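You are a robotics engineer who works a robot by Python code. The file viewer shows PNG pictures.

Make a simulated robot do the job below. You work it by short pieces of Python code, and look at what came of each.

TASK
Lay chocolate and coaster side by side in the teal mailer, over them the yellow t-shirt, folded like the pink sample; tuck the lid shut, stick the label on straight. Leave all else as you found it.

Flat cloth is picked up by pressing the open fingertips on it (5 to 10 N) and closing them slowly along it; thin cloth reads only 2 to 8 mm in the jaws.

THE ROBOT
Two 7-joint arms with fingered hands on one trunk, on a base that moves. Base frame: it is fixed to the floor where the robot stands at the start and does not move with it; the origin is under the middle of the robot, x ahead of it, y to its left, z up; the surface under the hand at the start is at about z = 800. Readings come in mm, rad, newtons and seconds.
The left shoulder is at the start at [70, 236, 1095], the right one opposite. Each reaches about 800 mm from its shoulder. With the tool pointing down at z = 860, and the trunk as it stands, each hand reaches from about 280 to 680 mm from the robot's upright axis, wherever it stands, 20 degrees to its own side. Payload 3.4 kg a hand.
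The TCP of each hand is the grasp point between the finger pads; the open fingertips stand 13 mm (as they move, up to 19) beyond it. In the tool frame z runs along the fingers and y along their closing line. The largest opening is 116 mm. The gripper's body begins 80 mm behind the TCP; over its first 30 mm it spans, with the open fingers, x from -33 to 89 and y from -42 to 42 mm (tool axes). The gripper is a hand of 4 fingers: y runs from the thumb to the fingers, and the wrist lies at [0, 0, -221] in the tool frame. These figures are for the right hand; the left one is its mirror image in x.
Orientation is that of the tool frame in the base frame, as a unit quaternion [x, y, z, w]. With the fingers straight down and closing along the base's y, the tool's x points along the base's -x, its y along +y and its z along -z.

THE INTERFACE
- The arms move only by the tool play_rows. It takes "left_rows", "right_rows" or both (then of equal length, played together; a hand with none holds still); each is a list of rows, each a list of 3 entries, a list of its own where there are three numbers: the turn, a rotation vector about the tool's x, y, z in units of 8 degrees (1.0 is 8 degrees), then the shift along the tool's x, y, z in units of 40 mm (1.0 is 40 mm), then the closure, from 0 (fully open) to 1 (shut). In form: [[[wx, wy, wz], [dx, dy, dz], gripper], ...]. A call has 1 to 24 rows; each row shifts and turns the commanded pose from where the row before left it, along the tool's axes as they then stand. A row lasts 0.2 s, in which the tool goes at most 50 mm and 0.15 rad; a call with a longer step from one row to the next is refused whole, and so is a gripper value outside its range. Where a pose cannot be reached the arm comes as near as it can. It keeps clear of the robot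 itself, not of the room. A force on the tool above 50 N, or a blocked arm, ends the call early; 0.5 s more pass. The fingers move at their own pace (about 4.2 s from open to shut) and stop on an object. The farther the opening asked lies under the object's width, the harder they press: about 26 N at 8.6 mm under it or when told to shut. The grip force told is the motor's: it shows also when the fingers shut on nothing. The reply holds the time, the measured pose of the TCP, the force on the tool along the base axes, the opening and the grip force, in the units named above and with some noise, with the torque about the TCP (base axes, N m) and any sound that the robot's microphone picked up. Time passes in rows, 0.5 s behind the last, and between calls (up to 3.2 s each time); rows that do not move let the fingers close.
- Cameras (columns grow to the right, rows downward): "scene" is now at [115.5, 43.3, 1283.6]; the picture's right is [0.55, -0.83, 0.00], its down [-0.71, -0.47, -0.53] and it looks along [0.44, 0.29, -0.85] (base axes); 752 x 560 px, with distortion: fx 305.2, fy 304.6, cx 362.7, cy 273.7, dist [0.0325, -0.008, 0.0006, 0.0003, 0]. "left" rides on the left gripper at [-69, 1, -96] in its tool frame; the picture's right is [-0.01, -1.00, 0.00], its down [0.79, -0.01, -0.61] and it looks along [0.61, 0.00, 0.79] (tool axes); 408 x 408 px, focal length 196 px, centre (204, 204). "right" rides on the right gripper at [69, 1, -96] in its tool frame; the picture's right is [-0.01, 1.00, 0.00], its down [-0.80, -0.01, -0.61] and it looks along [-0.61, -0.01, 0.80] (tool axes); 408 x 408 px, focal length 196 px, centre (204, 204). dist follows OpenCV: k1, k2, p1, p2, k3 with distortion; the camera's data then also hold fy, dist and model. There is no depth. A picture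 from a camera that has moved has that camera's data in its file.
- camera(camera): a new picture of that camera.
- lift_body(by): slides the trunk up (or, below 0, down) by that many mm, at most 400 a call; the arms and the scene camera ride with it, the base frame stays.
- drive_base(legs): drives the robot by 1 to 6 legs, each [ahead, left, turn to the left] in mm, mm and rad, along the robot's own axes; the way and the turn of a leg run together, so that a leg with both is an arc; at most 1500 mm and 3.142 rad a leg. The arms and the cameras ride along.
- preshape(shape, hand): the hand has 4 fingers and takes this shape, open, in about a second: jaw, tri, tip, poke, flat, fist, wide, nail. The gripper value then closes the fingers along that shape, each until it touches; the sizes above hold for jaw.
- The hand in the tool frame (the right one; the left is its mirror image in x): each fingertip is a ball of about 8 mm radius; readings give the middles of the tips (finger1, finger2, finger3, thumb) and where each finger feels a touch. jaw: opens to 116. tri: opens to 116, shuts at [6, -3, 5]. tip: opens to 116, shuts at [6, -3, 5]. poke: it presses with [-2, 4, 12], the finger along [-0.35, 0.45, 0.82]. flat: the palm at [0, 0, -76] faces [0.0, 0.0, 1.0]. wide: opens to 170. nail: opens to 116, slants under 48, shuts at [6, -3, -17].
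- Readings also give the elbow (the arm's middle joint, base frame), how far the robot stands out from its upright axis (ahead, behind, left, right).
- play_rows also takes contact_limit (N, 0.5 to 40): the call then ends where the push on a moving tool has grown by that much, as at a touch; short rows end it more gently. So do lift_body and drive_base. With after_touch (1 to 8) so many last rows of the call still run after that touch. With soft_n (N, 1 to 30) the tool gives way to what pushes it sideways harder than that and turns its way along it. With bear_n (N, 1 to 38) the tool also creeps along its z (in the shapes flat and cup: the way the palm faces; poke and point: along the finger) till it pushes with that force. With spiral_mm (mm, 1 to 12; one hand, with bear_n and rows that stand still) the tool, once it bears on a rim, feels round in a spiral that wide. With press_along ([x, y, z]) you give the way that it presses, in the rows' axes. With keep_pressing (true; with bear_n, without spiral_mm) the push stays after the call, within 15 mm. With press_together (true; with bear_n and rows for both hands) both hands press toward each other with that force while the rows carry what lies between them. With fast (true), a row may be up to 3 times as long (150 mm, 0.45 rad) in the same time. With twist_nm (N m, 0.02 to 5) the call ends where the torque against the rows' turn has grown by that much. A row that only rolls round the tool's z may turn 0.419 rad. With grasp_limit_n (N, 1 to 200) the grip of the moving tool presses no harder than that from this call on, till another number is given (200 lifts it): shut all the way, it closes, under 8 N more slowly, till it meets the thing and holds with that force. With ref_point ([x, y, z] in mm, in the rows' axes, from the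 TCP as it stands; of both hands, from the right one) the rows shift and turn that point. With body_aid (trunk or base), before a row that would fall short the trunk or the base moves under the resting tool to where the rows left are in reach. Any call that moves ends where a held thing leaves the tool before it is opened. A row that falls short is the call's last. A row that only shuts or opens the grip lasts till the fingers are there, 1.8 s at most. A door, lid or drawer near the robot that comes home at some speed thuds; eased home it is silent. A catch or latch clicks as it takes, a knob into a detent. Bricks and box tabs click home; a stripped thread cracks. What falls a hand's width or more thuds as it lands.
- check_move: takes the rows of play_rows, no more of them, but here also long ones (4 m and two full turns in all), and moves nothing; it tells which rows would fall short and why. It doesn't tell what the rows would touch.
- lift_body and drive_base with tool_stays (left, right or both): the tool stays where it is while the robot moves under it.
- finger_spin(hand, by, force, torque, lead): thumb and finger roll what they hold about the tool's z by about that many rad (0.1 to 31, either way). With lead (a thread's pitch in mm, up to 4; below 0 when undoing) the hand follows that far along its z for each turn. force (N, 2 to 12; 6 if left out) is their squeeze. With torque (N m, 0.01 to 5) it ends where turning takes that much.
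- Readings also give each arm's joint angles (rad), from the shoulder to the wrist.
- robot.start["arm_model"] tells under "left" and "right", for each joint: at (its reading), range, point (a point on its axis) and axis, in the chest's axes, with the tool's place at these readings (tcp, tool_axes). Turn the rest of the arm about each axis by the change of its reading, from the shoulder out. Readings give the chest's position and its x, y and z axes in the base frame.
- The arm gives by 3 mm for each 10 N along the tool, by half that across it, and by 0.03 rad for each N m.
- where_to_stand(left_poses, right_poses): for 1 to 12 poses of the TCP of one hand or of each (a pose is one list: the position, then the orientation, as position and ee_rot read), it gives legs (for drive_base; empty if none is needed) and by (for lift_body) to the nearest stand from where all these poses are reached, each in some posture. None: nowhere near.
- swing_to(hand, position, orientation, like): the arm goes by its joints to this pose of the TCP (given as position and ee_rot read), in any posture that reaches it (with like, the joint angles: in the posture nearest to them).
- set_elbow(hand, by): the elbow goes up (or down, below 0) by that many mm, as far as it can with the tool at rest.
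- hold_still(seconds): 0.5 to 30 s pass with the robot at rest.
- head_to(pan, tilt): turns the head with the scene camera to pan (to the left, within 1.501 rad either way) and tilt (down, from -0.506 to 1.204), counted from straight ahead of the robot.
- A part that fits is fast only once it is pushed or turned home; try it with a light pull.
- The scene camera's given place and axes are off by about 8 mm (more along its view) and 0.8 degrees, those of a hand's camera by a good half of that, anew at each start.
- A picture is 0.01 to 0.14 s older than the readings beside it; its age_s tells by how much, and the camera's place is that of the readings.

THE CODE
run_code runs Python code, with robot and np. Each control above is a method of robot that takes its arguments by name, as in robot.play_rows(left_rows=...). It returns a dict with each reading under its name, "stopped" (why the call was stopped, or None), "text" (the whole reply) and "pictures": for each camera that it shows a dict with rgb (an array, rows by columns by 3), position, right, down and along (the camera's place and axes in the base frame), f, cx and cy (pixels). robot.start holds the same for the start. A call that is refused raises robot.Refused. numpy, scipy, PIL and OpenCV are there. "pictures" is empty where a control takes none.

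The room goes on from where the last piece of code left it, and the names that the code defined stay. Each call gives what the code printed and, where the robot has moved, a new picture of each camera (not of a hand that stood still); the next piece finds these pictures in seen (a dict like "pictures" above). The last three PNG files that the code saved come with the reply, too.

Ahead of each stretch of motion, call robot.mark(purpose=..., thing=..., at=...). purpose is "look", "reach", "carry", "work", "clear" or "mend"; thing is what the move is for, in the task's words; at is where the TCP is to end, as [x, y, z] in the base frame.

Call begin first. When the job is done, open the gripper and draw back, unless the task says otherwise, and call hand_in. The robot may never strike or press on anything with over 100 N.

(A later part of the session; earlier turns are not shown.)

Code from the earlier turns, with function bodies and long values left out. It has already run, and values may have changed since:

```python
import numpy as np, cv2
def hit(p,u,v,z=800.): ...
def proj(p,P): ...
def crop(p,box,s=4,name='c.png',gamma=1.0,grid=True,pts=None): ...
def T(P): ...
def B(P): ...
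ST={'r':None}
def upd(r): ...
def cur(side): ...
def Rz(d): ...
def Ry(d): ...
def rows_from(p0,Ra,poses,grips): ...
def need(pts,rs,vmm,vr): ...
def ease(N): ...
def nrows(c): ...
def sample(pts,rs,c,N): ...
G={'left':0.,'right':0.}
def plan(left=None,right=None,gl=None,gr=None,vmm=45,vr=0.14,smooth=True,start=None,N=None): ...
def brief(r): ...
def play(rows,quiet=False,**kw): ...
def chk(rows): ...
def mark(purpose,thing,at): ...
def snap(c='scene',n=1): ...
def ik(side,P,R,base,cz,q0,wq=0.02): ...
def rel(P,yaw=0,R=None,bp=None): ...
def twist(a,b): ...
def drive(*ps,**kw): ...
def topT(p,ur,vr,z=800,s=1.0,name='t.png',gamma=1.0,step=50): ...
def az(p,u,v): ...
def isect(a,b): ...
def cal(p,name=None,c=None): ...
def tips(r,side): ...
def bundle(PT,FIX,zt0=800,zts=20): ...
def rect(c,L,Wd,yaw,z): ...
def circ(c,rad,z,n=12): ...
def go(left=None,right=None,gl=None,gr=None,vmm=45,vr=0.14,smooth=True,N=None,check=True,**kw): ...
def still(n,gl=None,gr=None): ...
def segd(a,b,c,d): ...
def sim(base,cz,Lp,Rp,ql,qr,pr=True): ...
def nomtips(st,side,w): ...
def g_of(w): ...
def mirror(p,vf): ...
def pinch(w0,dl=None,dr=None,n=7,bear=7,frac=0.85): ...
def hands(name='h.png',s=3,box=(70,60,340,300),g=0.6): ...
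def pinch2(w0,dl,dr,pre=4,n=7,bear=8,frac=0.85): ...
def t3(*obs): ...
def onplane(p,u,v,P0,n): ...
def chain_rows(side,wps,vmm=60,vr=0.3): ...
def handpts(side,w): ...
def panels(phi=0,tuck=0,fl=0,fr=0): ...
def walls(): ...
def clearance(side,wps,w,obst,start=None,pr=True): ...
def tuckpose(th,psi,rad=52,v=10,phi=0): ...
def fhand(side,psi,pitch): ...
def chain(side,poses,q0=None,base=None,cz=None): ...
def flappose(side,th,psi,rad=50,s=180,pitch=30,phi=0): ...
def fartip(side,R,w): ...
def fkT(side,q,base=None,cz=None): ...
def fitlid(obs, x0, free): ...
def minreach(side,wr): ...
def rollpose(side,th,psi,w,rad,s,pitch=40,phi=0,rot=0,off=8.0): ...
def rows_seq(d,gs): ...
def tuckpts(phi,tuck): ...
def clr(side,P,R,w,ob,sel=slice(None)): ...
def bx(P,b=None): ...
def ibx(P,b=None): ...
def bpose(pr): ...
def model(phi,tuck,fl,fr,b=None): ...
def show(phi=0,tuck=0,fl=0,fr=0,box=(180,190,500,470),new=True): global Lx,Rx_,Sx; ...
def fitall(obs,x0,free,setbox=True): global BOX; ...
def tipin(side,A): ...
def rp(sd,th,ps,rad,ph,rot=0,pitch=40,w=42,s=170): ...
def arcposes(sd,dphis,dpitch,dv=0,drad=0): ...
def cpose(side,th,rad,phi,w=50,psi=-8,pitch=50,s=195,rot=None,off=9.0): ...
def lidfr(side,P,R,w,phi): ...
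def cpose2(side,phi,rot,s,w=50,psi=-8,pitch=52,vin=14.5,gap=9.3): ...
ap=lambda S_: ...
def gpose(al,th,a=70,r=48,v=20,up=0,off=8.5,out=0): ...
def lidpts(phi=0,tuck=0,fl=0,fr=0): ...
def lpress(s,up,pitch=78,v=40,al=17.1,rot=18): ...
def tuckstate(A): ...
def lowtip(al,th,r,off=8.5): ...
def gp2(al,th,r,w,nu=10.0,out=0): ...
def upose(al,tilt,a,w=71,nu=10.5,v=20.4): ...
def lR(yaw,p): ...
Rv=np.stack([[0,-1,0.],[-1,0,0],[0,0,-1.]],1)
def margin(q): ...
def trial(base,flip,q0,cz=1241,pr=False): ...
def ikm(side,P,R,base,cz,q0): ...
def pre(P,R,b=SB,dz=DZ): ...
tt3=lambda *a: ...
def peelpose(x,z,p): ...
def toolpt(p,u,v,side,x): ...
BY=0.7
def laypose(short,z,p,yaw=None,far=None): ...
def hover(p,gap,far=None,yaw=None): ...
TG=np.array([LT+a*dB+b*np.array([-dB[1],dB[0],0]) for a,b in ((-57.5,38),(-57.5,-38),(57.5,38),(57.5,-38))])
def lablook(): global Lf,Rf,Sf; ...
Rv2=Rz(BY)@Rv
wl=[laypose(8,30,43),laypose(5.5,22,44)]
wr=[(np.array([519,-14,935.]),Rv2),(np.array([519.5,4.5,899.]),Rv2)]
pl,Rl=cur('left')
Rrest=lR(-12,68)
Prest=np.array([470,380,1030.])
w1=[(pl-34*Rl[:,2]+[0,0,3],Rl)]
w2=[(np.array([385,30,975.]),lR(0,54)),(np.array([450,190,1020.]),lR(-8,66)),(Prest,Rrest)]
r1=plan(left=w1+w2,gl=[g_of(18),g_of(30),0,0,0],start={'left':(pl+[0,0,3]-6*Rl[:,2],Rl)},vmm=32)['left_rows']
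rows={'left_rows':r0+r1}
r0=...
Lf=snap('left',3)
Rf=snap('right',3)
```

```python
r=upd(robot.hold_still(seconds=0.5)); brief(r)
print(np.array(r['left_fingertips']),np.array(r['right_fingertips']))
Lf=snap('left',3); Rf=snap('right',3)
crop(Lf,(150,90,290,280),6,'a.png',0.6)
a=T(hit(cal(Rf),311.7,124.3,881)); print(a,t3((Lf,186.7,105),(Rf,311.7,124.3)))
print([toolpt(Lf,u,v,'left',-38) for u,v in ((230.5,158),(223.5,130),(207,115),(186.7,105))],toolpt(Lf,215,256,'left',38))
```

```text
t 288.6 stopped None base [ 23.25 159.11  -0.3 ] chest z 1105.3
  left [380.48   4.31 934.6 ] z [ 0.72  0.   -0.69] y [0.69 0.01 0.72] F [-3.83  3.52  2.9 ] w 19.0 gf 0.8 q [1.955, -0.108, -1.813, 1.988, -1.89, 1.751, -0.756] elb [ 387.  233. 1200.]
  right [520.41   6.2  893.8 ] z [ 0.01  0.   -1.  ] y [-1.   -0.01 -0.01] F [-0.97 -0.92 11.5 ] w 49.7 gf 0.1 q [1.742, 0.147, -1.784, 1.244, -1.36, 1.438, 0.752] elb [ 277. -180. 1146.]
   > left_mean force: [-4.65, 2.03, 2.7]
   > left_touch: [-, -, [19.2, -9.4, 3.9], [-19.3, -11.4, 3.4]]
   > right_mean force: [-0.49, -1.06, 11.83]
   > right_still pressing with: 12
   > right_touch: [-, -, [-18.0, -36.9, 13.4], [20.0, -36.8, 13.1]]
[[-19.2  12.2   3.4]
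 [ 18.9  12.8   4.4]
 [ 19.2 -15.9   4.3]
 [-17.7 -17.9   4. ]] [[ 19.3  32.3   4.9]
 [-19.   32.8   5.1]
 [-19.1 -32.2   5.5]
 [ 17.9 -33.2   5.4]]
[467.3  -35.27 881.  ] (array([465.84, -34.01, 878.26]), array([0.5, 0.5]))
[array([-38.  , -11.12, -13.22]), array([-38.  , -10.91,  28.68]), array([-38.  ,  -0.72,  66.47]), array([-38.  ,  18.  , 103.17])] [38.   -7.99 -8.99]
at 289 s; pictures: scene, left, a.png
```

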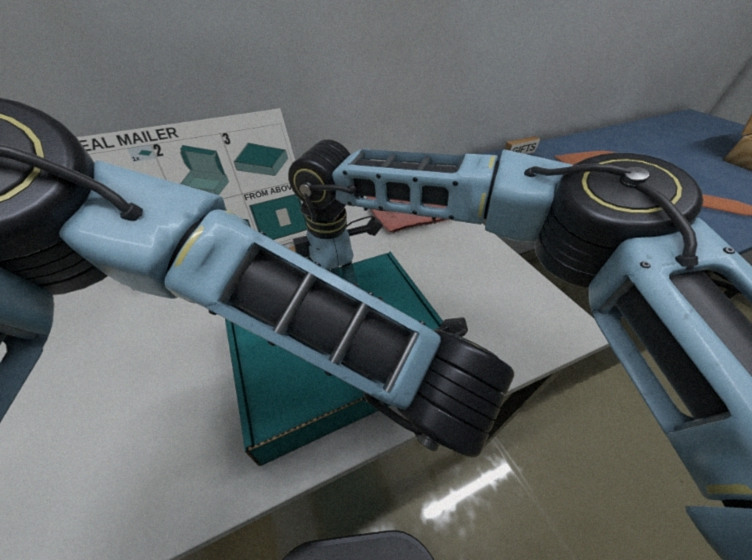

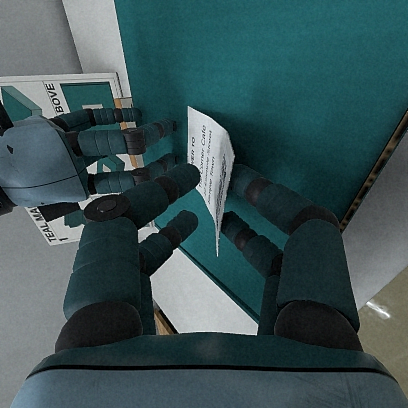

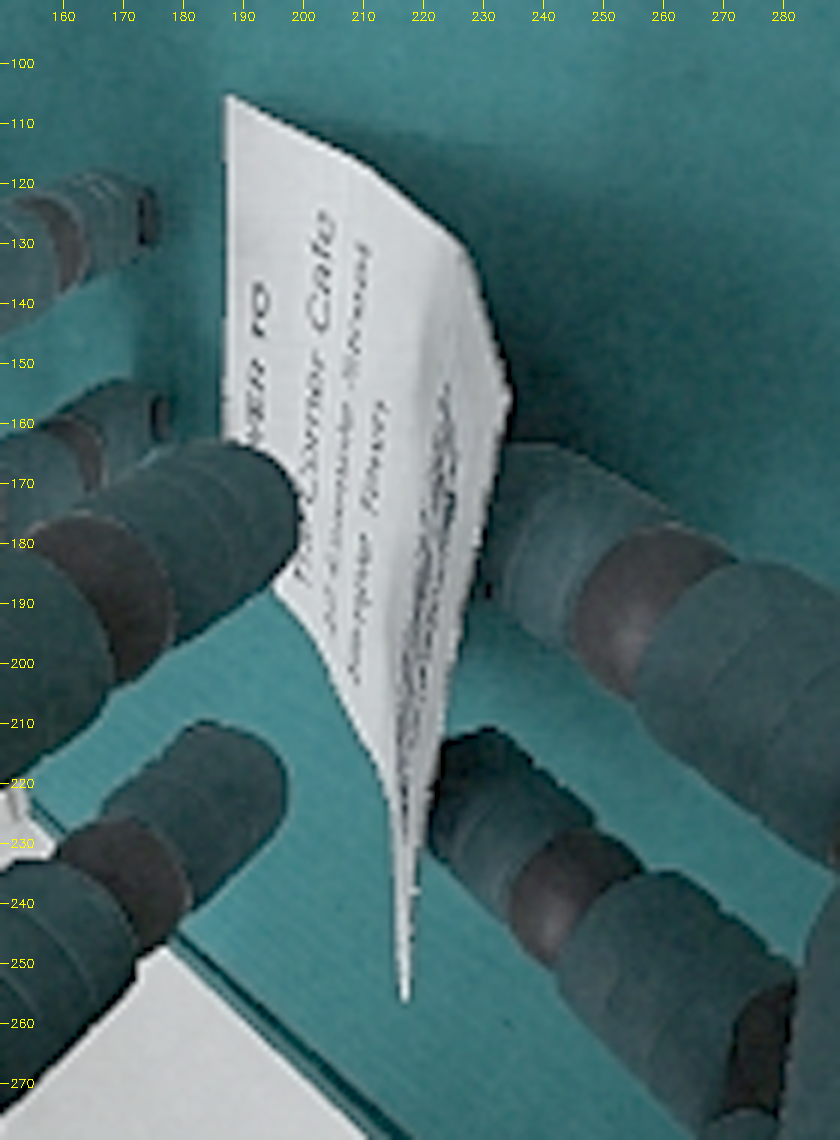

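```python
def rpress(un,up,w,tilt=0,v=4.3):
    R=Rz(BY)@Ry(-tilt)@Rv
    C=np.array([un,v+(un-445)*np.tan(np.radians(BY)),881+8+up]); return C-R@np.array([0,w/2+8,5.]),R
pl,Rl=cur('left'); pr,Rr=cur('right')
Pu,Ru=rpress(485,14,50,5); print(Pu,Ru[:,2])
mark('mend','label',[406.6,4.7,907.2])
rr=plan(right=[(Pu,Ru)],gr=g_of(50),N=5)['right_rows']
play({'left_rows':[[[0,0,0],[0,0,0],1.0]]*len(rr),'right_rows':rr},grasp_limit_n=8)
Lf=snap('left',2); print([toolpt(Lf,u,v,'left',-38) for u,v in ((203,156),)])
crop(Lf,(150,90,290,280),5,'a.png',0.6)
```

```text
[517.44   5.19 910.86] [ 0.09  0.   -1.  ]
t 290.2 stopped None base [ 23.35 159.07  -0.3 ] chest z 1105.2
  left [381.24   4.35 934.4 ] z [ 0.72  0.   -0.69] y [0.69 0.01 0.72] F [-3.23  3.41  2.8 ] w 11.0 gf 8.1 q [1.957, -0.11, -1.812, 1.99, -1.888, 1.752, -0.754] elb [ 387.  233. 1200.]
  right [517.82   5.23 906.1 ] z [ 0.07 -0.   -1.  ] y [-1.   -0.02 -0.07] F [ 0.19 -0.07 -0.5 ] w 49.9 gf 0.1 q [1.778, 0.197, -1.778, 1.347, -1.388, 1.41, 0.801] elb [ 270. -193. 1156.]
   > left_touch: [[-18.5, -3.8, 0.9], [19.1, -2.7, 2.4], [18.5, -2.8, 1.8], [-19.8, -5.0, 2.1]]
   > left joints allow a turn about the tool's z of: [2.269, -3.84]
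   > right joints allow a turn about the tool's z of: [2.269, -3.665]
[array([-38.  ,   1.47, -11.66])]
at 290 s; pictures: scene, right, left, a.png
```

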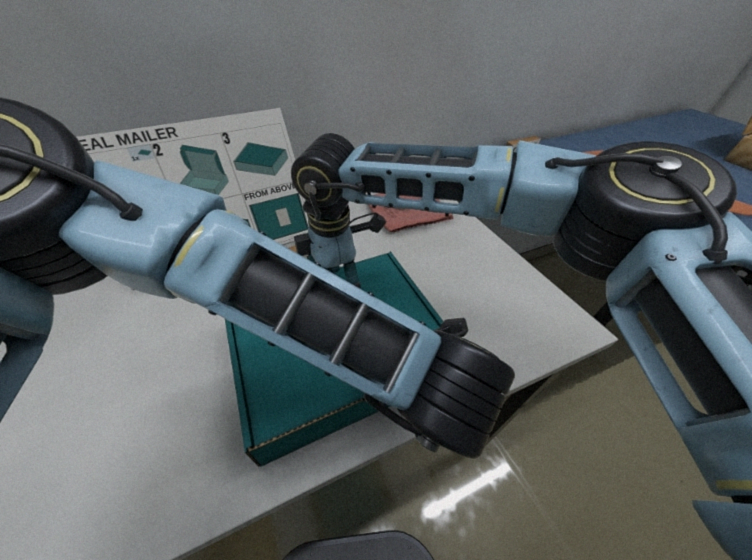

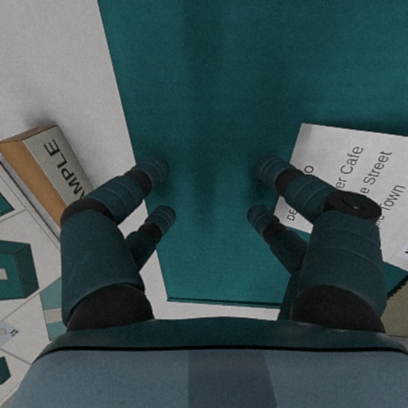

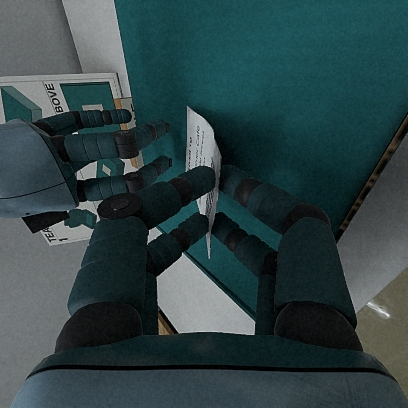

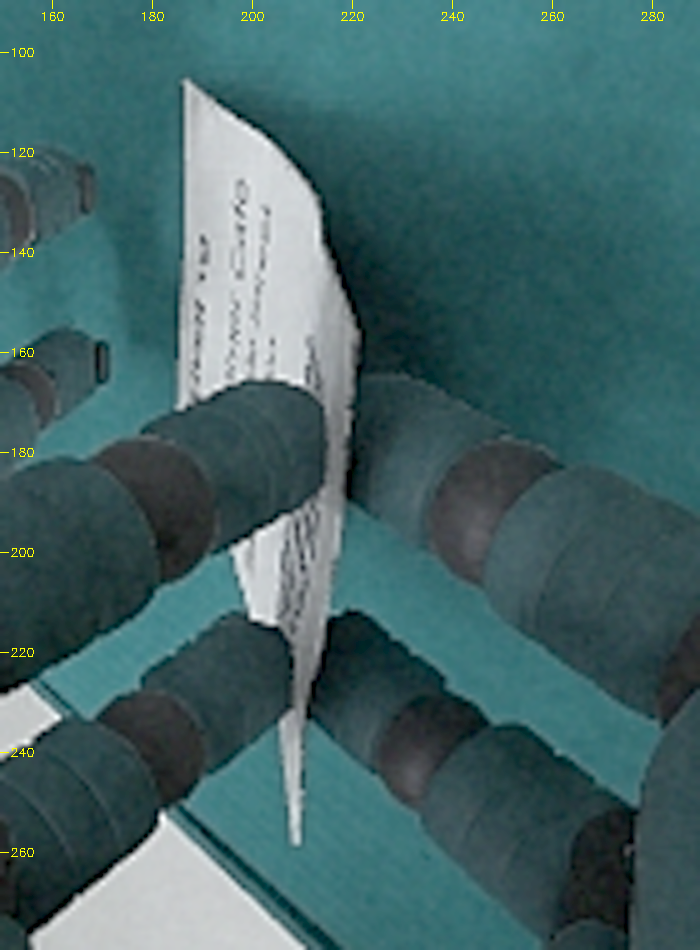

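```python
pl,Rl=cur('left')
wl=[(np.array([394,4.2,920.5]),lR(BY,44)),(np.array([409.3,4.3,910.4]),lR(BY,44))]
mark('mend','label',wl[-1][0])
go(left=wl,gl=1,vmm=8)
Lf=snap('left',3); Rf=snap('right',3)
crop(Lf,(60,20,380,300),4,'a.png',0.7,pts=proj(cal(Lf),B(TG)))
crop(Rf,(100,80,408,340),4,'b.png',0.7,pts=proj(cal(Rf),B(TG)))
```

```text
6 rows: every row is in reach
left fingertips at the last pose, as now bent (base frame): [[392.0, 127.0, 911.0], [381.0, 163.0, 912.0], [373.0, 160.0, 902.0], [384.0, 125.0, 900.0]]
t 291.7 stopped None base [ 23.25 159.11  -0.3 ] chest z 1105.2
  left [409.23   4.41 910.6 ] z [ 0.72  0.01 -0.7 ] y [0.7  0.01 0.72] F [-3.45  3.7   3.3 ] w 9.7 gf 8.3 q [1.923, -0.077, -1.894, 1.955, -1.953, 1.676, -0.792] elb [ 394.  240. 1190.]
  right [517.79   5.13 906.1 ] z [ 0.07 -0.   -1.  ] y [-1.   -0.02 -0.07] F [ 0.13  0.06 -0.4 ] w 49.8 gf 0.1 q [1.778, 0.197, -1.778, 1.347, -1.388, 1.41, 0.801] elb [ 270. -193. 1156.]
   > left_touch: [[-17.8, -5.2, 1.1], [18.6, -2.3, 2.4], [18.7, -2.7, 1.9], [-19.0, -5.3, 2.2]]
   > left joints allow a turn about the tool's z of: [2.269, -4.014]
at 292 s; pictures: scene, left, a.png, b.png
```

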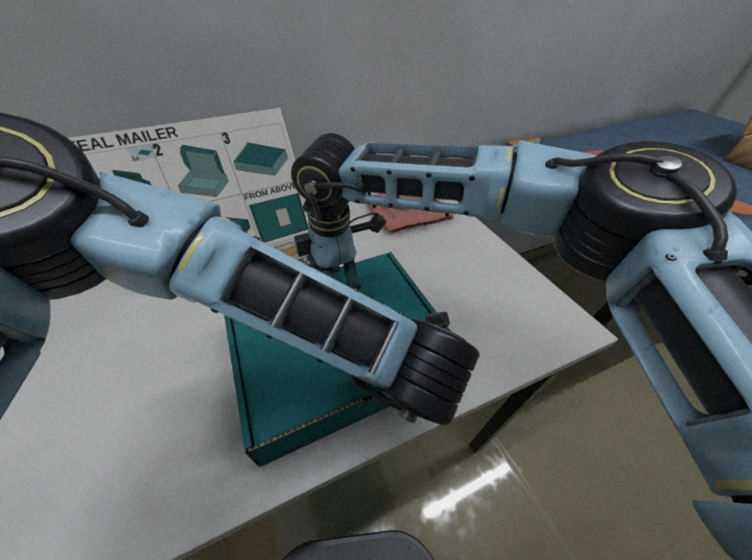

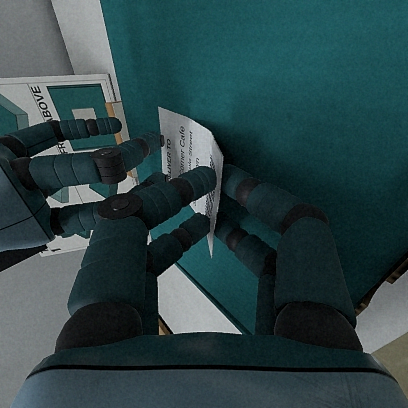

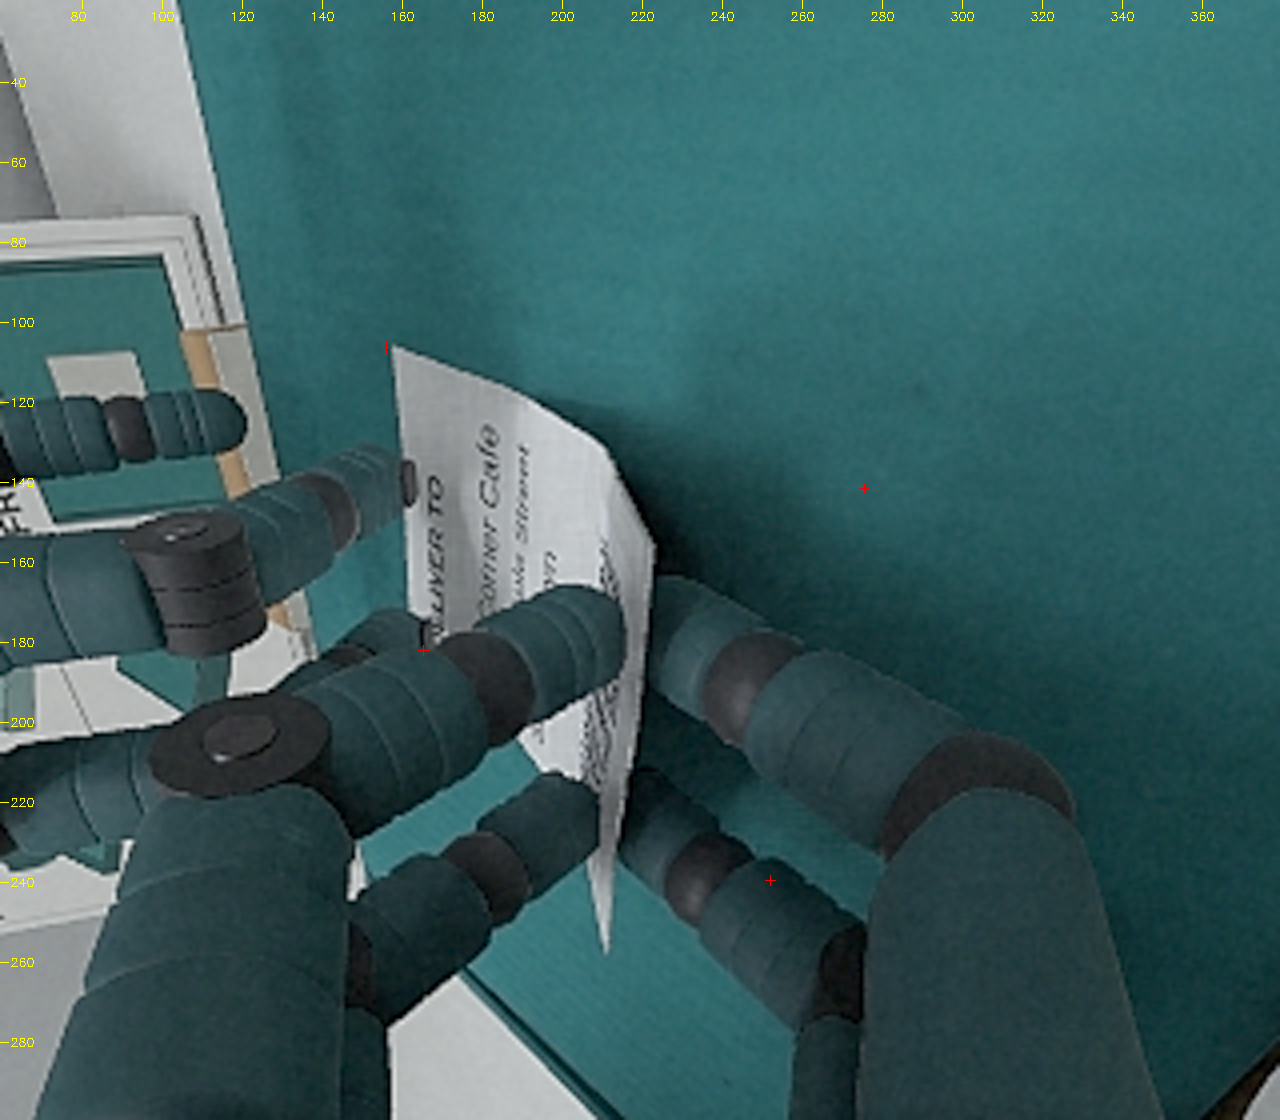

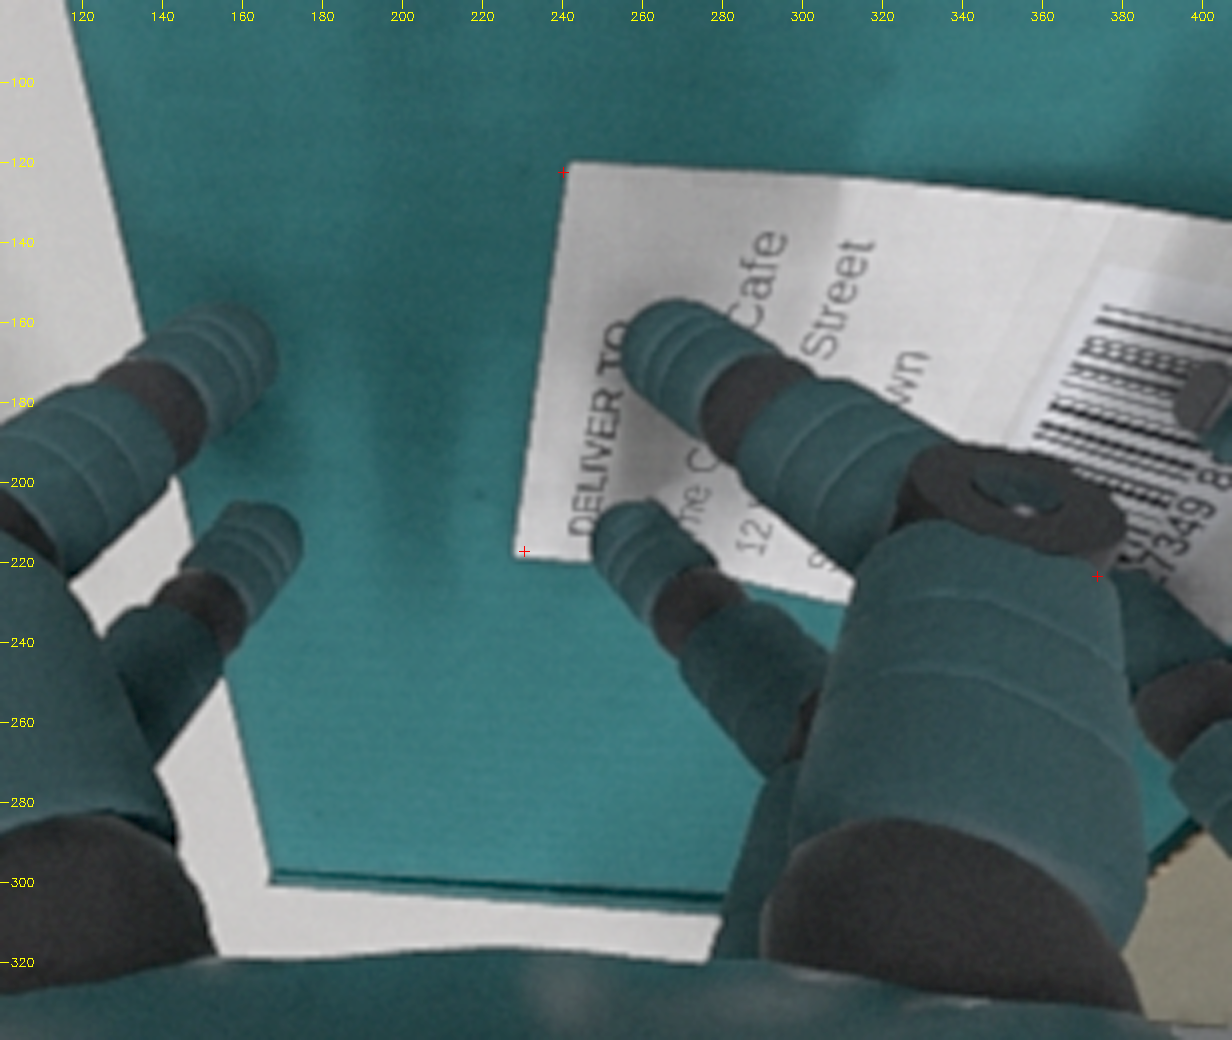

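```python
def ang(a,b): return np.degrees(np.arctan2(-(b-a)[0],(b-a)[1]))
def H3(p,u,v,z=880.5): return T(hit(cal(p),u,v,z))
a=H3(Rf,242,119.7); b=H3(Rf,228,218.5); print(a,b,np.linalg.norm(a-b),ang(a,b),(a+b)/2)
c=H3(Rf,117,80); d=H3(Rf,166.7,300.3); print('lid back edge',c,d,ang(c,d))
e=H3(Rf,276,307.3); print('lid left edge',np.degrees(np.arctan2((d-e)[1],(d-e)[0])))
print(np.array(ST['r']['left_fingertips']),T(tips(ST['r'],'left')))
```

```text
[502.52 -35.68 880.5 ] [504.44  43.05 880.5 ] 78.74896279776418 -1.3983164000357065 [503.48   3.69 880.5 ]
lid back edge [574.08 -54.83 880.5 ] [572.83 191.14 880.5 ] 0.2897332984427783
lid left edge 1.1839143563929178
[[-19.3   2.3  -0.7]
 [ 18.7   4.3   1.3]
 [ 18.9  -9.2   3. ]
 [-17.8 -11.8   3. ]] [[410.56 -14.88 912.75]
 [412.95  23.15 912.77]
 [404.76  23.25 901.89]
 [403.37 -13.47 900.06]]
at 292 s; pictures: none, as the robot has not moved
```

```python
pl,Rl=cur('left')
tgt=(pl+[-0.5,-2.9,-1.0],Rz(2.1)@Rl)
mark('mend','label',tgt[0])
go(left=[tgt],gl=1,N=2,quiet=True)
Rf=snap('right',3)
crop(Rf,(100,80,408,340),4,'b.png',0.7,pts=proj(cal(Rf),B(TG)))
def edgefit(p,a,b,n=14,half=4,lo=0.08,hi=0.92):
    g=p['rgb'].astype(np.float32)[:,:,0]; a=np.array(a,float); b=np.array(b,float); t=(b-a)/np.linalg.norm(b-a); nn=np.array([-t[1],t[0]]); out=[]
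    ss=np.arange(-half,half+.01,0.25)
    for f in np.linspace(lo,hi,n):
        c=a+(b-a)*f; xy=(c[None]+ss[:,None]*nn[None]).astype(np.float32)
        pr_=cv2.remap(g,xy[None,:,0],xy[None,:,1],cv2.INTER_LINEAR)[0]; gr=np.abs(np.gradient(pr_))**2; out.append(c+nn*(ss*gr).sum()/gr.sum())
    return np.array(out)
def line3(p,a,b,z=880.5,**k):
    e=edgefit(p,a,b,**k); P=np.array([H3(p,u,v,z) for u,v in e]); c=P.mean(0); d=np.linalg.svd(P-c)[2][0]
    an=np.degrees(np.arctan2(d[1],d[0])); return c,(an+45)%90-45,np.abs((P-c)@[-d[1],d[0],0]).max()
print(line3(Rf,(241,122),(230,217))); print(line3(Rf,(117,80),(136,160)),line3(Rf,(156,250),(166.7,300)))
```

```text
2 rows: every row is in reach
left fingertips at the last pose, as now bent (base frame): [[392.0, 124.0, 910.0], [380.0, 160.0, 911.0], [373.0, 157.0, 901.0], [385.0, 122.0, 898.0]]
(array([503.75,  -1.16, 880.5 ]), np.float64(0.6832902705890831), np.float64(0.17210290509211384))
(array([574.65, -32.82, 880.5 ]), np.float64(0.8849126258331381), np.float64(0.053027969432293195)) (array([572.33, 135.05, 880.5 ]), np.float64(0.7546663764945265), np.float64(0.13648062850470064))
at 293 s; pictures: scene, left, b.png
```

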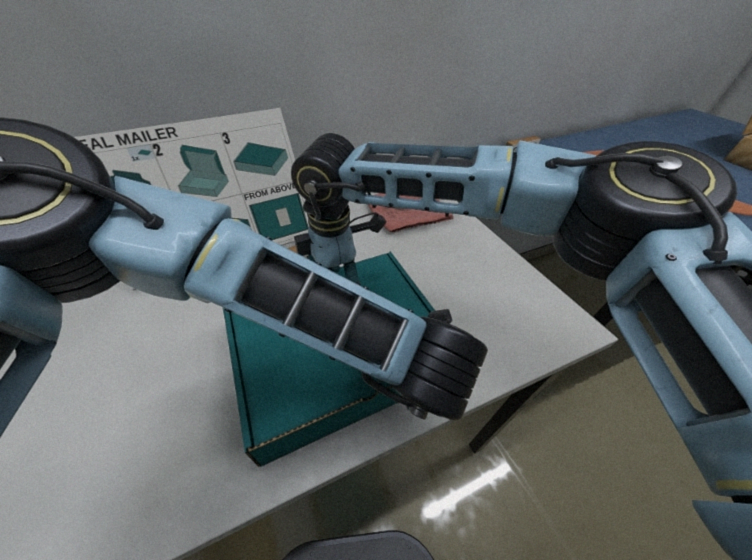

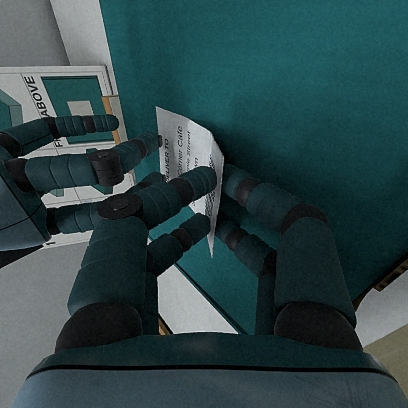

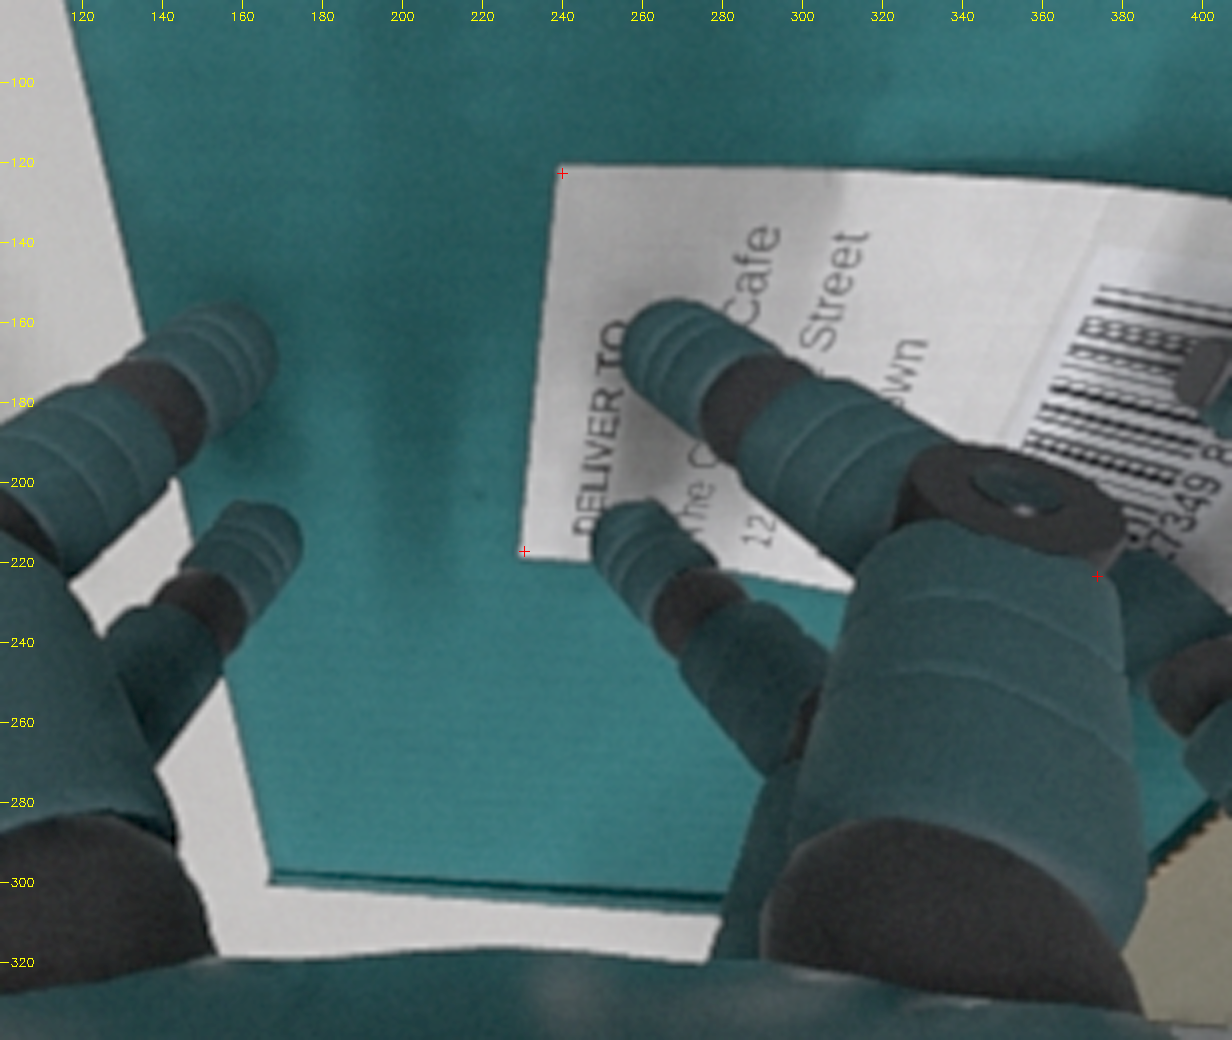

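```python
import inspect
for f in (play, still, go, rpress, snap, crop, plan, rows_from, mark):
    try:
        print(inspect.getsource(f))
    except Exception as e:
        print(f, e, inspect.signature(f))
print(cur('left'), cur('right'), G)
pr=snap('right',3); pl=snap('left',3)
crop(pr,(100,80,408,340),3,'r.png',0.8,pts=proj(cal(pr),B(TG)))
crop(pl,(60,20,380,300),3,'l.png',0.8,pts=proj(cal(pl),B(TG)))
```

```text
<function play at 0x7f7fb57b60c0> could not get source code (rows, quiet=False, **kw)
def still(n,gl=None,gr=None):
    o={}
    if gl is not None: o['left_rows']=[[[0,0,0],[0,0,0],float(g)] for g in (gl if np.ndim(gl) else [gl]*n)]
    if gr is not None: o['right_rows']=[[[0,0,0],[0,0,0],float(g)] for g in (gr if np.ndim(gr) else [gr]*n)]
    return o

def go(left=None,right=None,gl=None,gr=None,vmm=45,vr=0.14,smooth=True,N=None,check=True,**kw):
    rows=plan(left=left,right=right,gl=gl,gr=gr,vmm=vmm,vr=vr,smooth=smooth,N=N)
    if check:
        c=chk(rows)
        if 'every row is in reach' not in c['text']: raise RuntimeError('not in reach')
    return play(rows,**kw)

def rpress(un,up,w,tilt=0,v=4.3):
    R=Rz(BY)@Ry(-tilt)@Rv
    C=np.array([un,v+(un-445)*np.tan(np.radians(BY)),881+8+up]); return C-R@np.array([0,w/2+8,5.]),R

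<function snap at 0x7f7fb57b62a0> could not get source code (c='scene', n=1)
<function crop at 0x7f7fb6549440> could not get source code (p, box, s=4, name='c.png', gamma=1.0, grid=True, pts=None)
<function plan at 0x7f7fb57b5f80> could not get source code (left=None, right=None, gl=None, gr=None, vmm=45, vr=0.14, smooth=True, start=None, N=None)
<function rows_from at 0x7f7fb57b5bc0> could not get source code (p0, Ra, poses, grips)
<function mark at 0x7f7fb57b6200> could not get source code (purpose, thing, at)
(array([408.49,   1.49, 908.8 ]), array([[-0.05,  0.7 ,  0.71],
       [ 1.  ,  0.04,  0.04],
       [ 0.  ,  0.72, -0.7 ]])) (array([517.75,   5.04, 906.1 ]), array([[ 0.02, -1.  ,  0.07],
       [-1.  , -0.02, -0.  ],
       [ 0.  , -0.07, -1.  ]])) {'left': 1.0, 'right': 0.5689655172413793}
at 293 s; pictures: r.png, l.png
```

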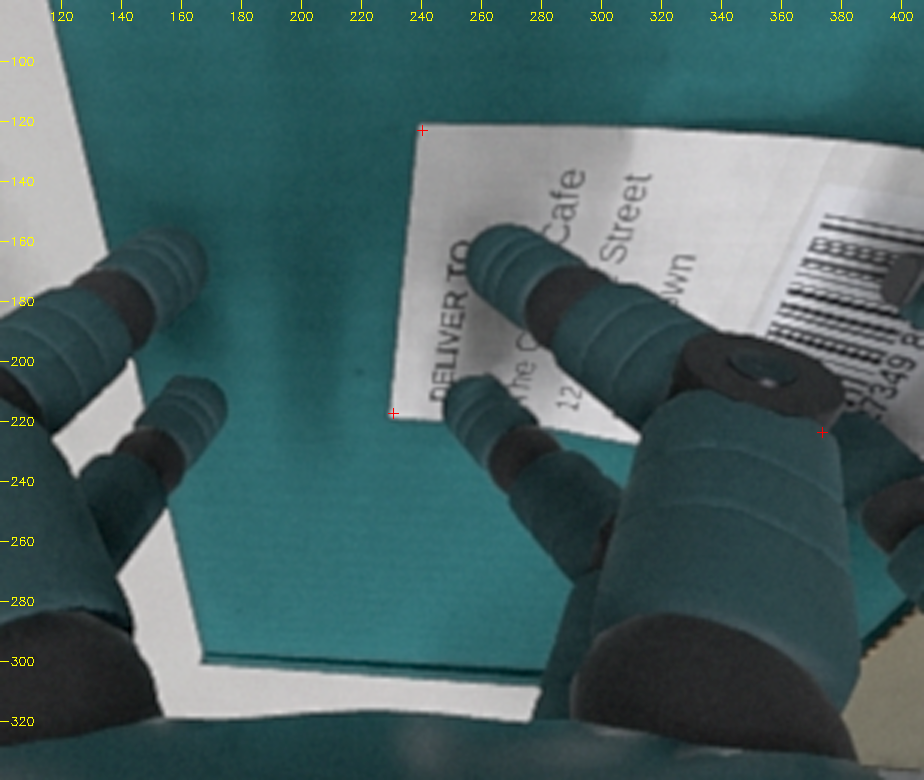

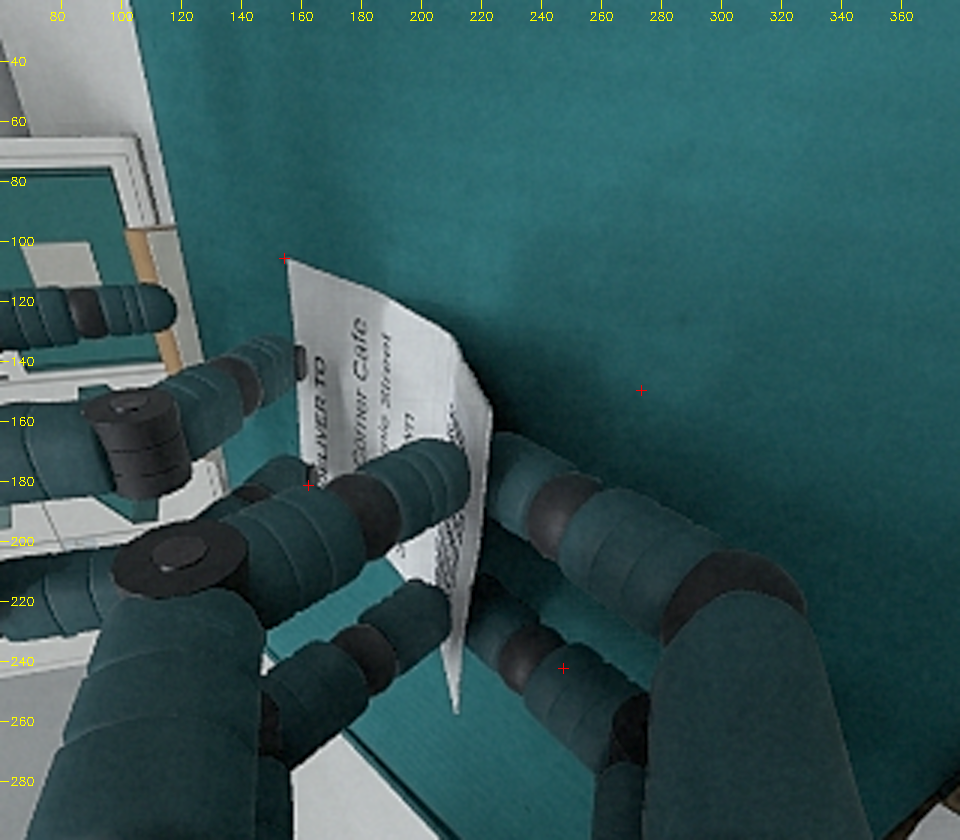

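```python
P,R=rpress(485,0.5,50,tilt=4)
print(P)
mark('work','label',P)
r=go(right=[(P,R)],gr=G['right'],vmm=6,quiet=True)
brief(r)
r=play(still(10,gr=G['right']),bear_n=17,keep_pressing=True)
print(cur('right')[0])
pr=snap('right',3); pl=snap('left',3)
crop(pr,(100,80,408,340),3,'r.png',0.8,pts=proj(cal(pr),B(TG)))
crop(pl,(60,20,380,300),3,'l.png',0.8,pts=proj(cal(pl),B(TG)))
```

```text
[517.57   5.19 896.79]
2 rows: every row is in reach
right fingertips at the last pose, as now bent (base frame): [[461.0, 152.0, 889.0], [448.0, 188.0, 889.0], [509.0, 211.0, 894.0], [522.0, 176.0, 894.0]]
t 293.6 stopped None base [ 23.25 159.11  -0.3 ] chest z 1105.3
  left [408.9    1.44 908.9 ] z [ 0.72  0.04 -0.7 ] y [0.7  0.04 0.72] F [-3.33  3.12  3.1 ] w 9.7 gf 8.1 q [1.911, -0.105, -1.892, 1.911, -1.934, 1.695, -0.775] elb [ 392.  233. 1187.]
  right [517.84   4.69 897.1 ] z [ 0.08 -0.   -1.  ] y [-1.   -0.01 -0.08] F [-0.03  0.22  2.2 ] w 49.8 gf 0.0 q [1.766, 0.199, -1.789, 1.356, -1.403, 1.391, 0.817] elb [ 271. -194. 1152.]
   > left_touch: [[-18.2, -5.2, 2.0], [19.4, -3.2, 2.1], [18.3, -3.1, 1.8], [-18.9, -5.5, 3.0]]
   > right_touch: [-, [-14.0, 36.2, 12.8], -, -]
   > right joints allow a turn about the tool's z of: [2.269, -3.665]
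t 295.9 stopped None base [ 23.35 159.07  -0.3 ] chest z 1105.3
  left [408.43   1.61 908.9 ] z [ 0.72  0.04 -0.7 ] y [0.7  0.04 0.72] F [-2.43  3.86  2.9 ] w 9.8 gf 8.2 q [1.909, -0.103, -1.894, 1.909, -1.936, 1.691, -0.777] elb [ 392.  233. 1186.]
  right [517.66   5.07 895.6 ] z [ 0.06  0.   -1.  ] y [-1.   -0.01 -0.06] F [-0.26 -1.61 18.4 ] w 49.6 gf 0.1 q [1.756, 0.188, -1.787, 1.328, -1.393, 1.4, 0.798] elb [ 273. -192. 1150.]
   > left_mean force: [-3.64, 2.34, 2.82]
   > left_touch: [[-18.1, -5.9, 2.4], [18.9, -3.6, 1.7], [17.8, -4.1, 1.9], [-19.0, -4.8, 1.4]]
   > right_mean force: [-0.23, -0.97, 14.16]
   > right_still pressing with: 17
   > right_touch: [[19.4, 37.1, 14.3], [-17.4, 36.1, 14.2], -, -]
   > right joints allow a turn about the tool's z of: [2.269, -3.665]
[517.66   5.07 895.6 ]
at 296 s; pictures: scene, right, r.png, l.png
```

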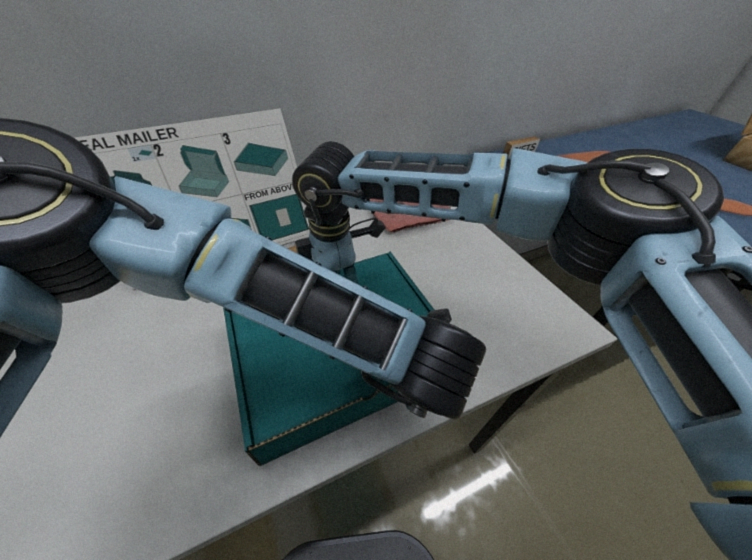

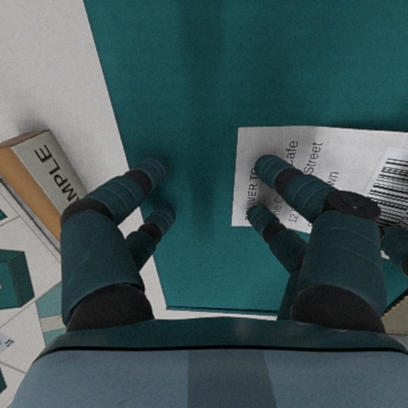

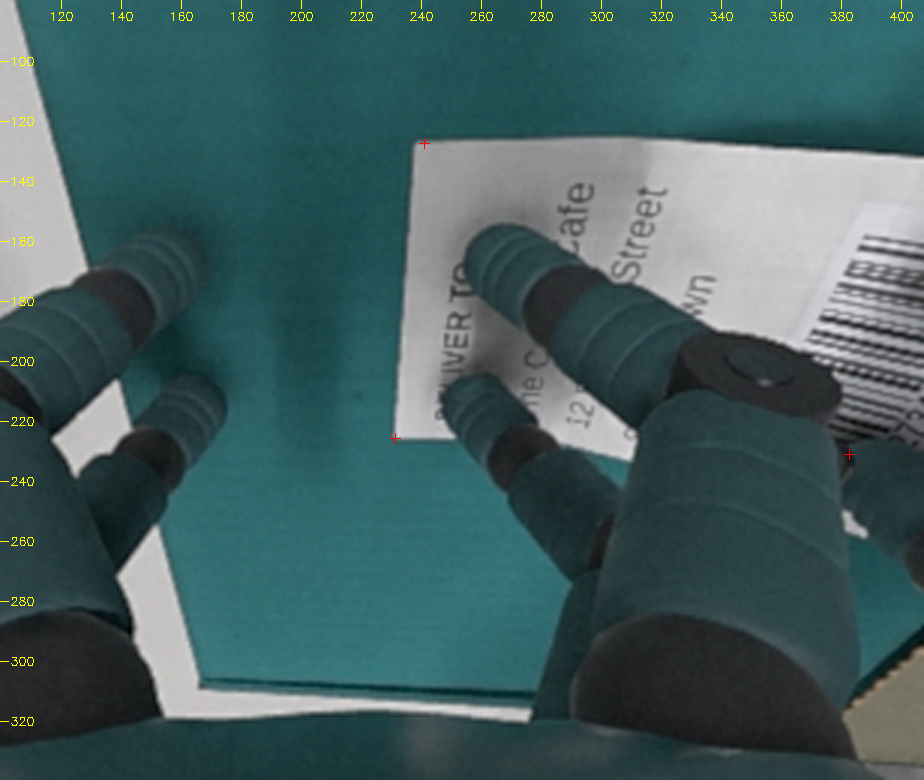

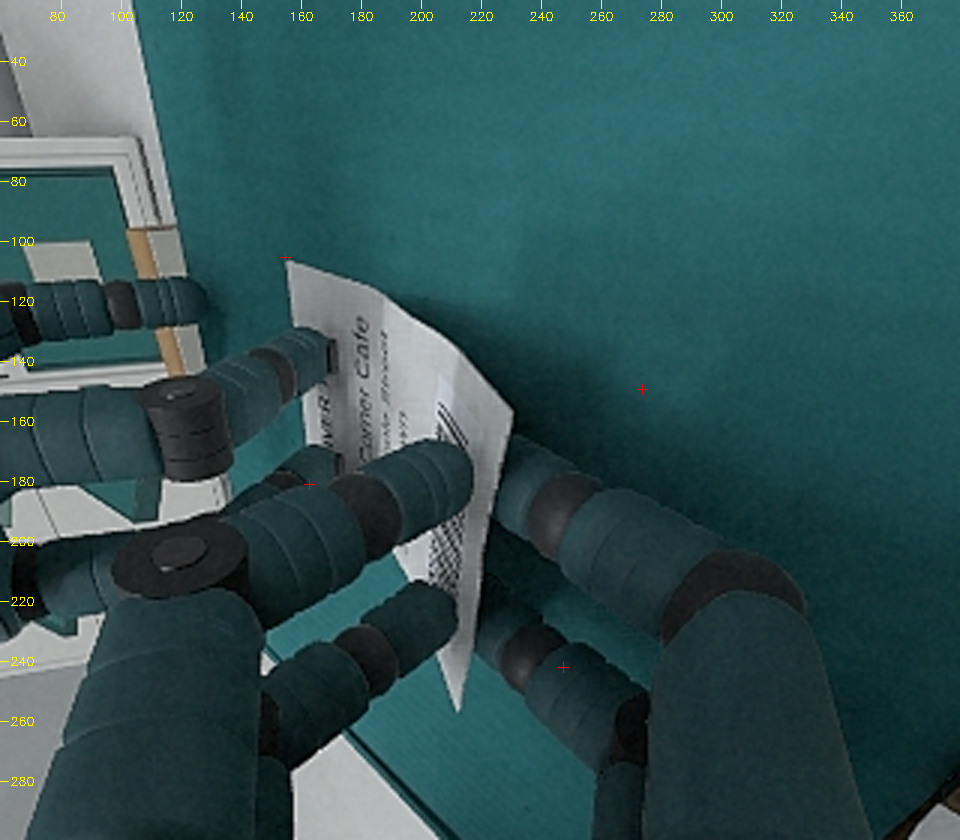

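```python
P,R=cur('left')
mark('clear','label',P)
r=play(still(6,gl=g_of(24)))
print(cur('left')[0])
pr=snap('right',3); pl=snap('left',3)
crop(pr,(100,80,408,340),3,'r.png',0.8,pts=proj(cal(pr),B(TG)))
crop(pl,(60,20,380,300),3,'l.png',0.8,pts=proj(cal(pl),B(TG)))
```

```text
t 299.3 stopped None base [ 23.35 159.07  -0.3 ] chest z 1105.3
  left [408.88   1.67 909.3 ] z [ 0.72  0.04 -0.7 ] y [0.7  0.04 0.72] F [-3.97  4.31  3.3 ] w 15.2 gf 0.8 q [1.909, -0.105, -1.894, 1.904, -1.934, 1.693, -0.78] elb [ 392.  233. 1186.]
  right [517.53   5.01 895.3 ] z [ 0.06 -0.   -1.  ] y [-1.   -0.01 -0.06] F [ 0.04 -0.76 16.  ] w 50.0 gf 0.0 q [1.756, 0.19, -1.787, 1.328, -1.393, 1.4, 0.798] elb [ 273. -192. 1150.]
   > left_mean force: [-3.94, 2.48, 3.02]
   > left_touch: [-, -, [19.3, -8.0, -1.8], [-20.5, -11.2, -3.4]]
   > right_mean force: [0.6, -0.79, 16.63]
   > right_still pressing with: 17
   > right_touch: [[19.1, 36.1, 13.9], [-17.9, 36.4, 12.3], -, -]
   > left joints allow a turn about the tool's z of: [2.269, -3.84]
[408.88   1.67 909.3 ]
at 299 s; pictures: scene, left, r.png, l.png
```

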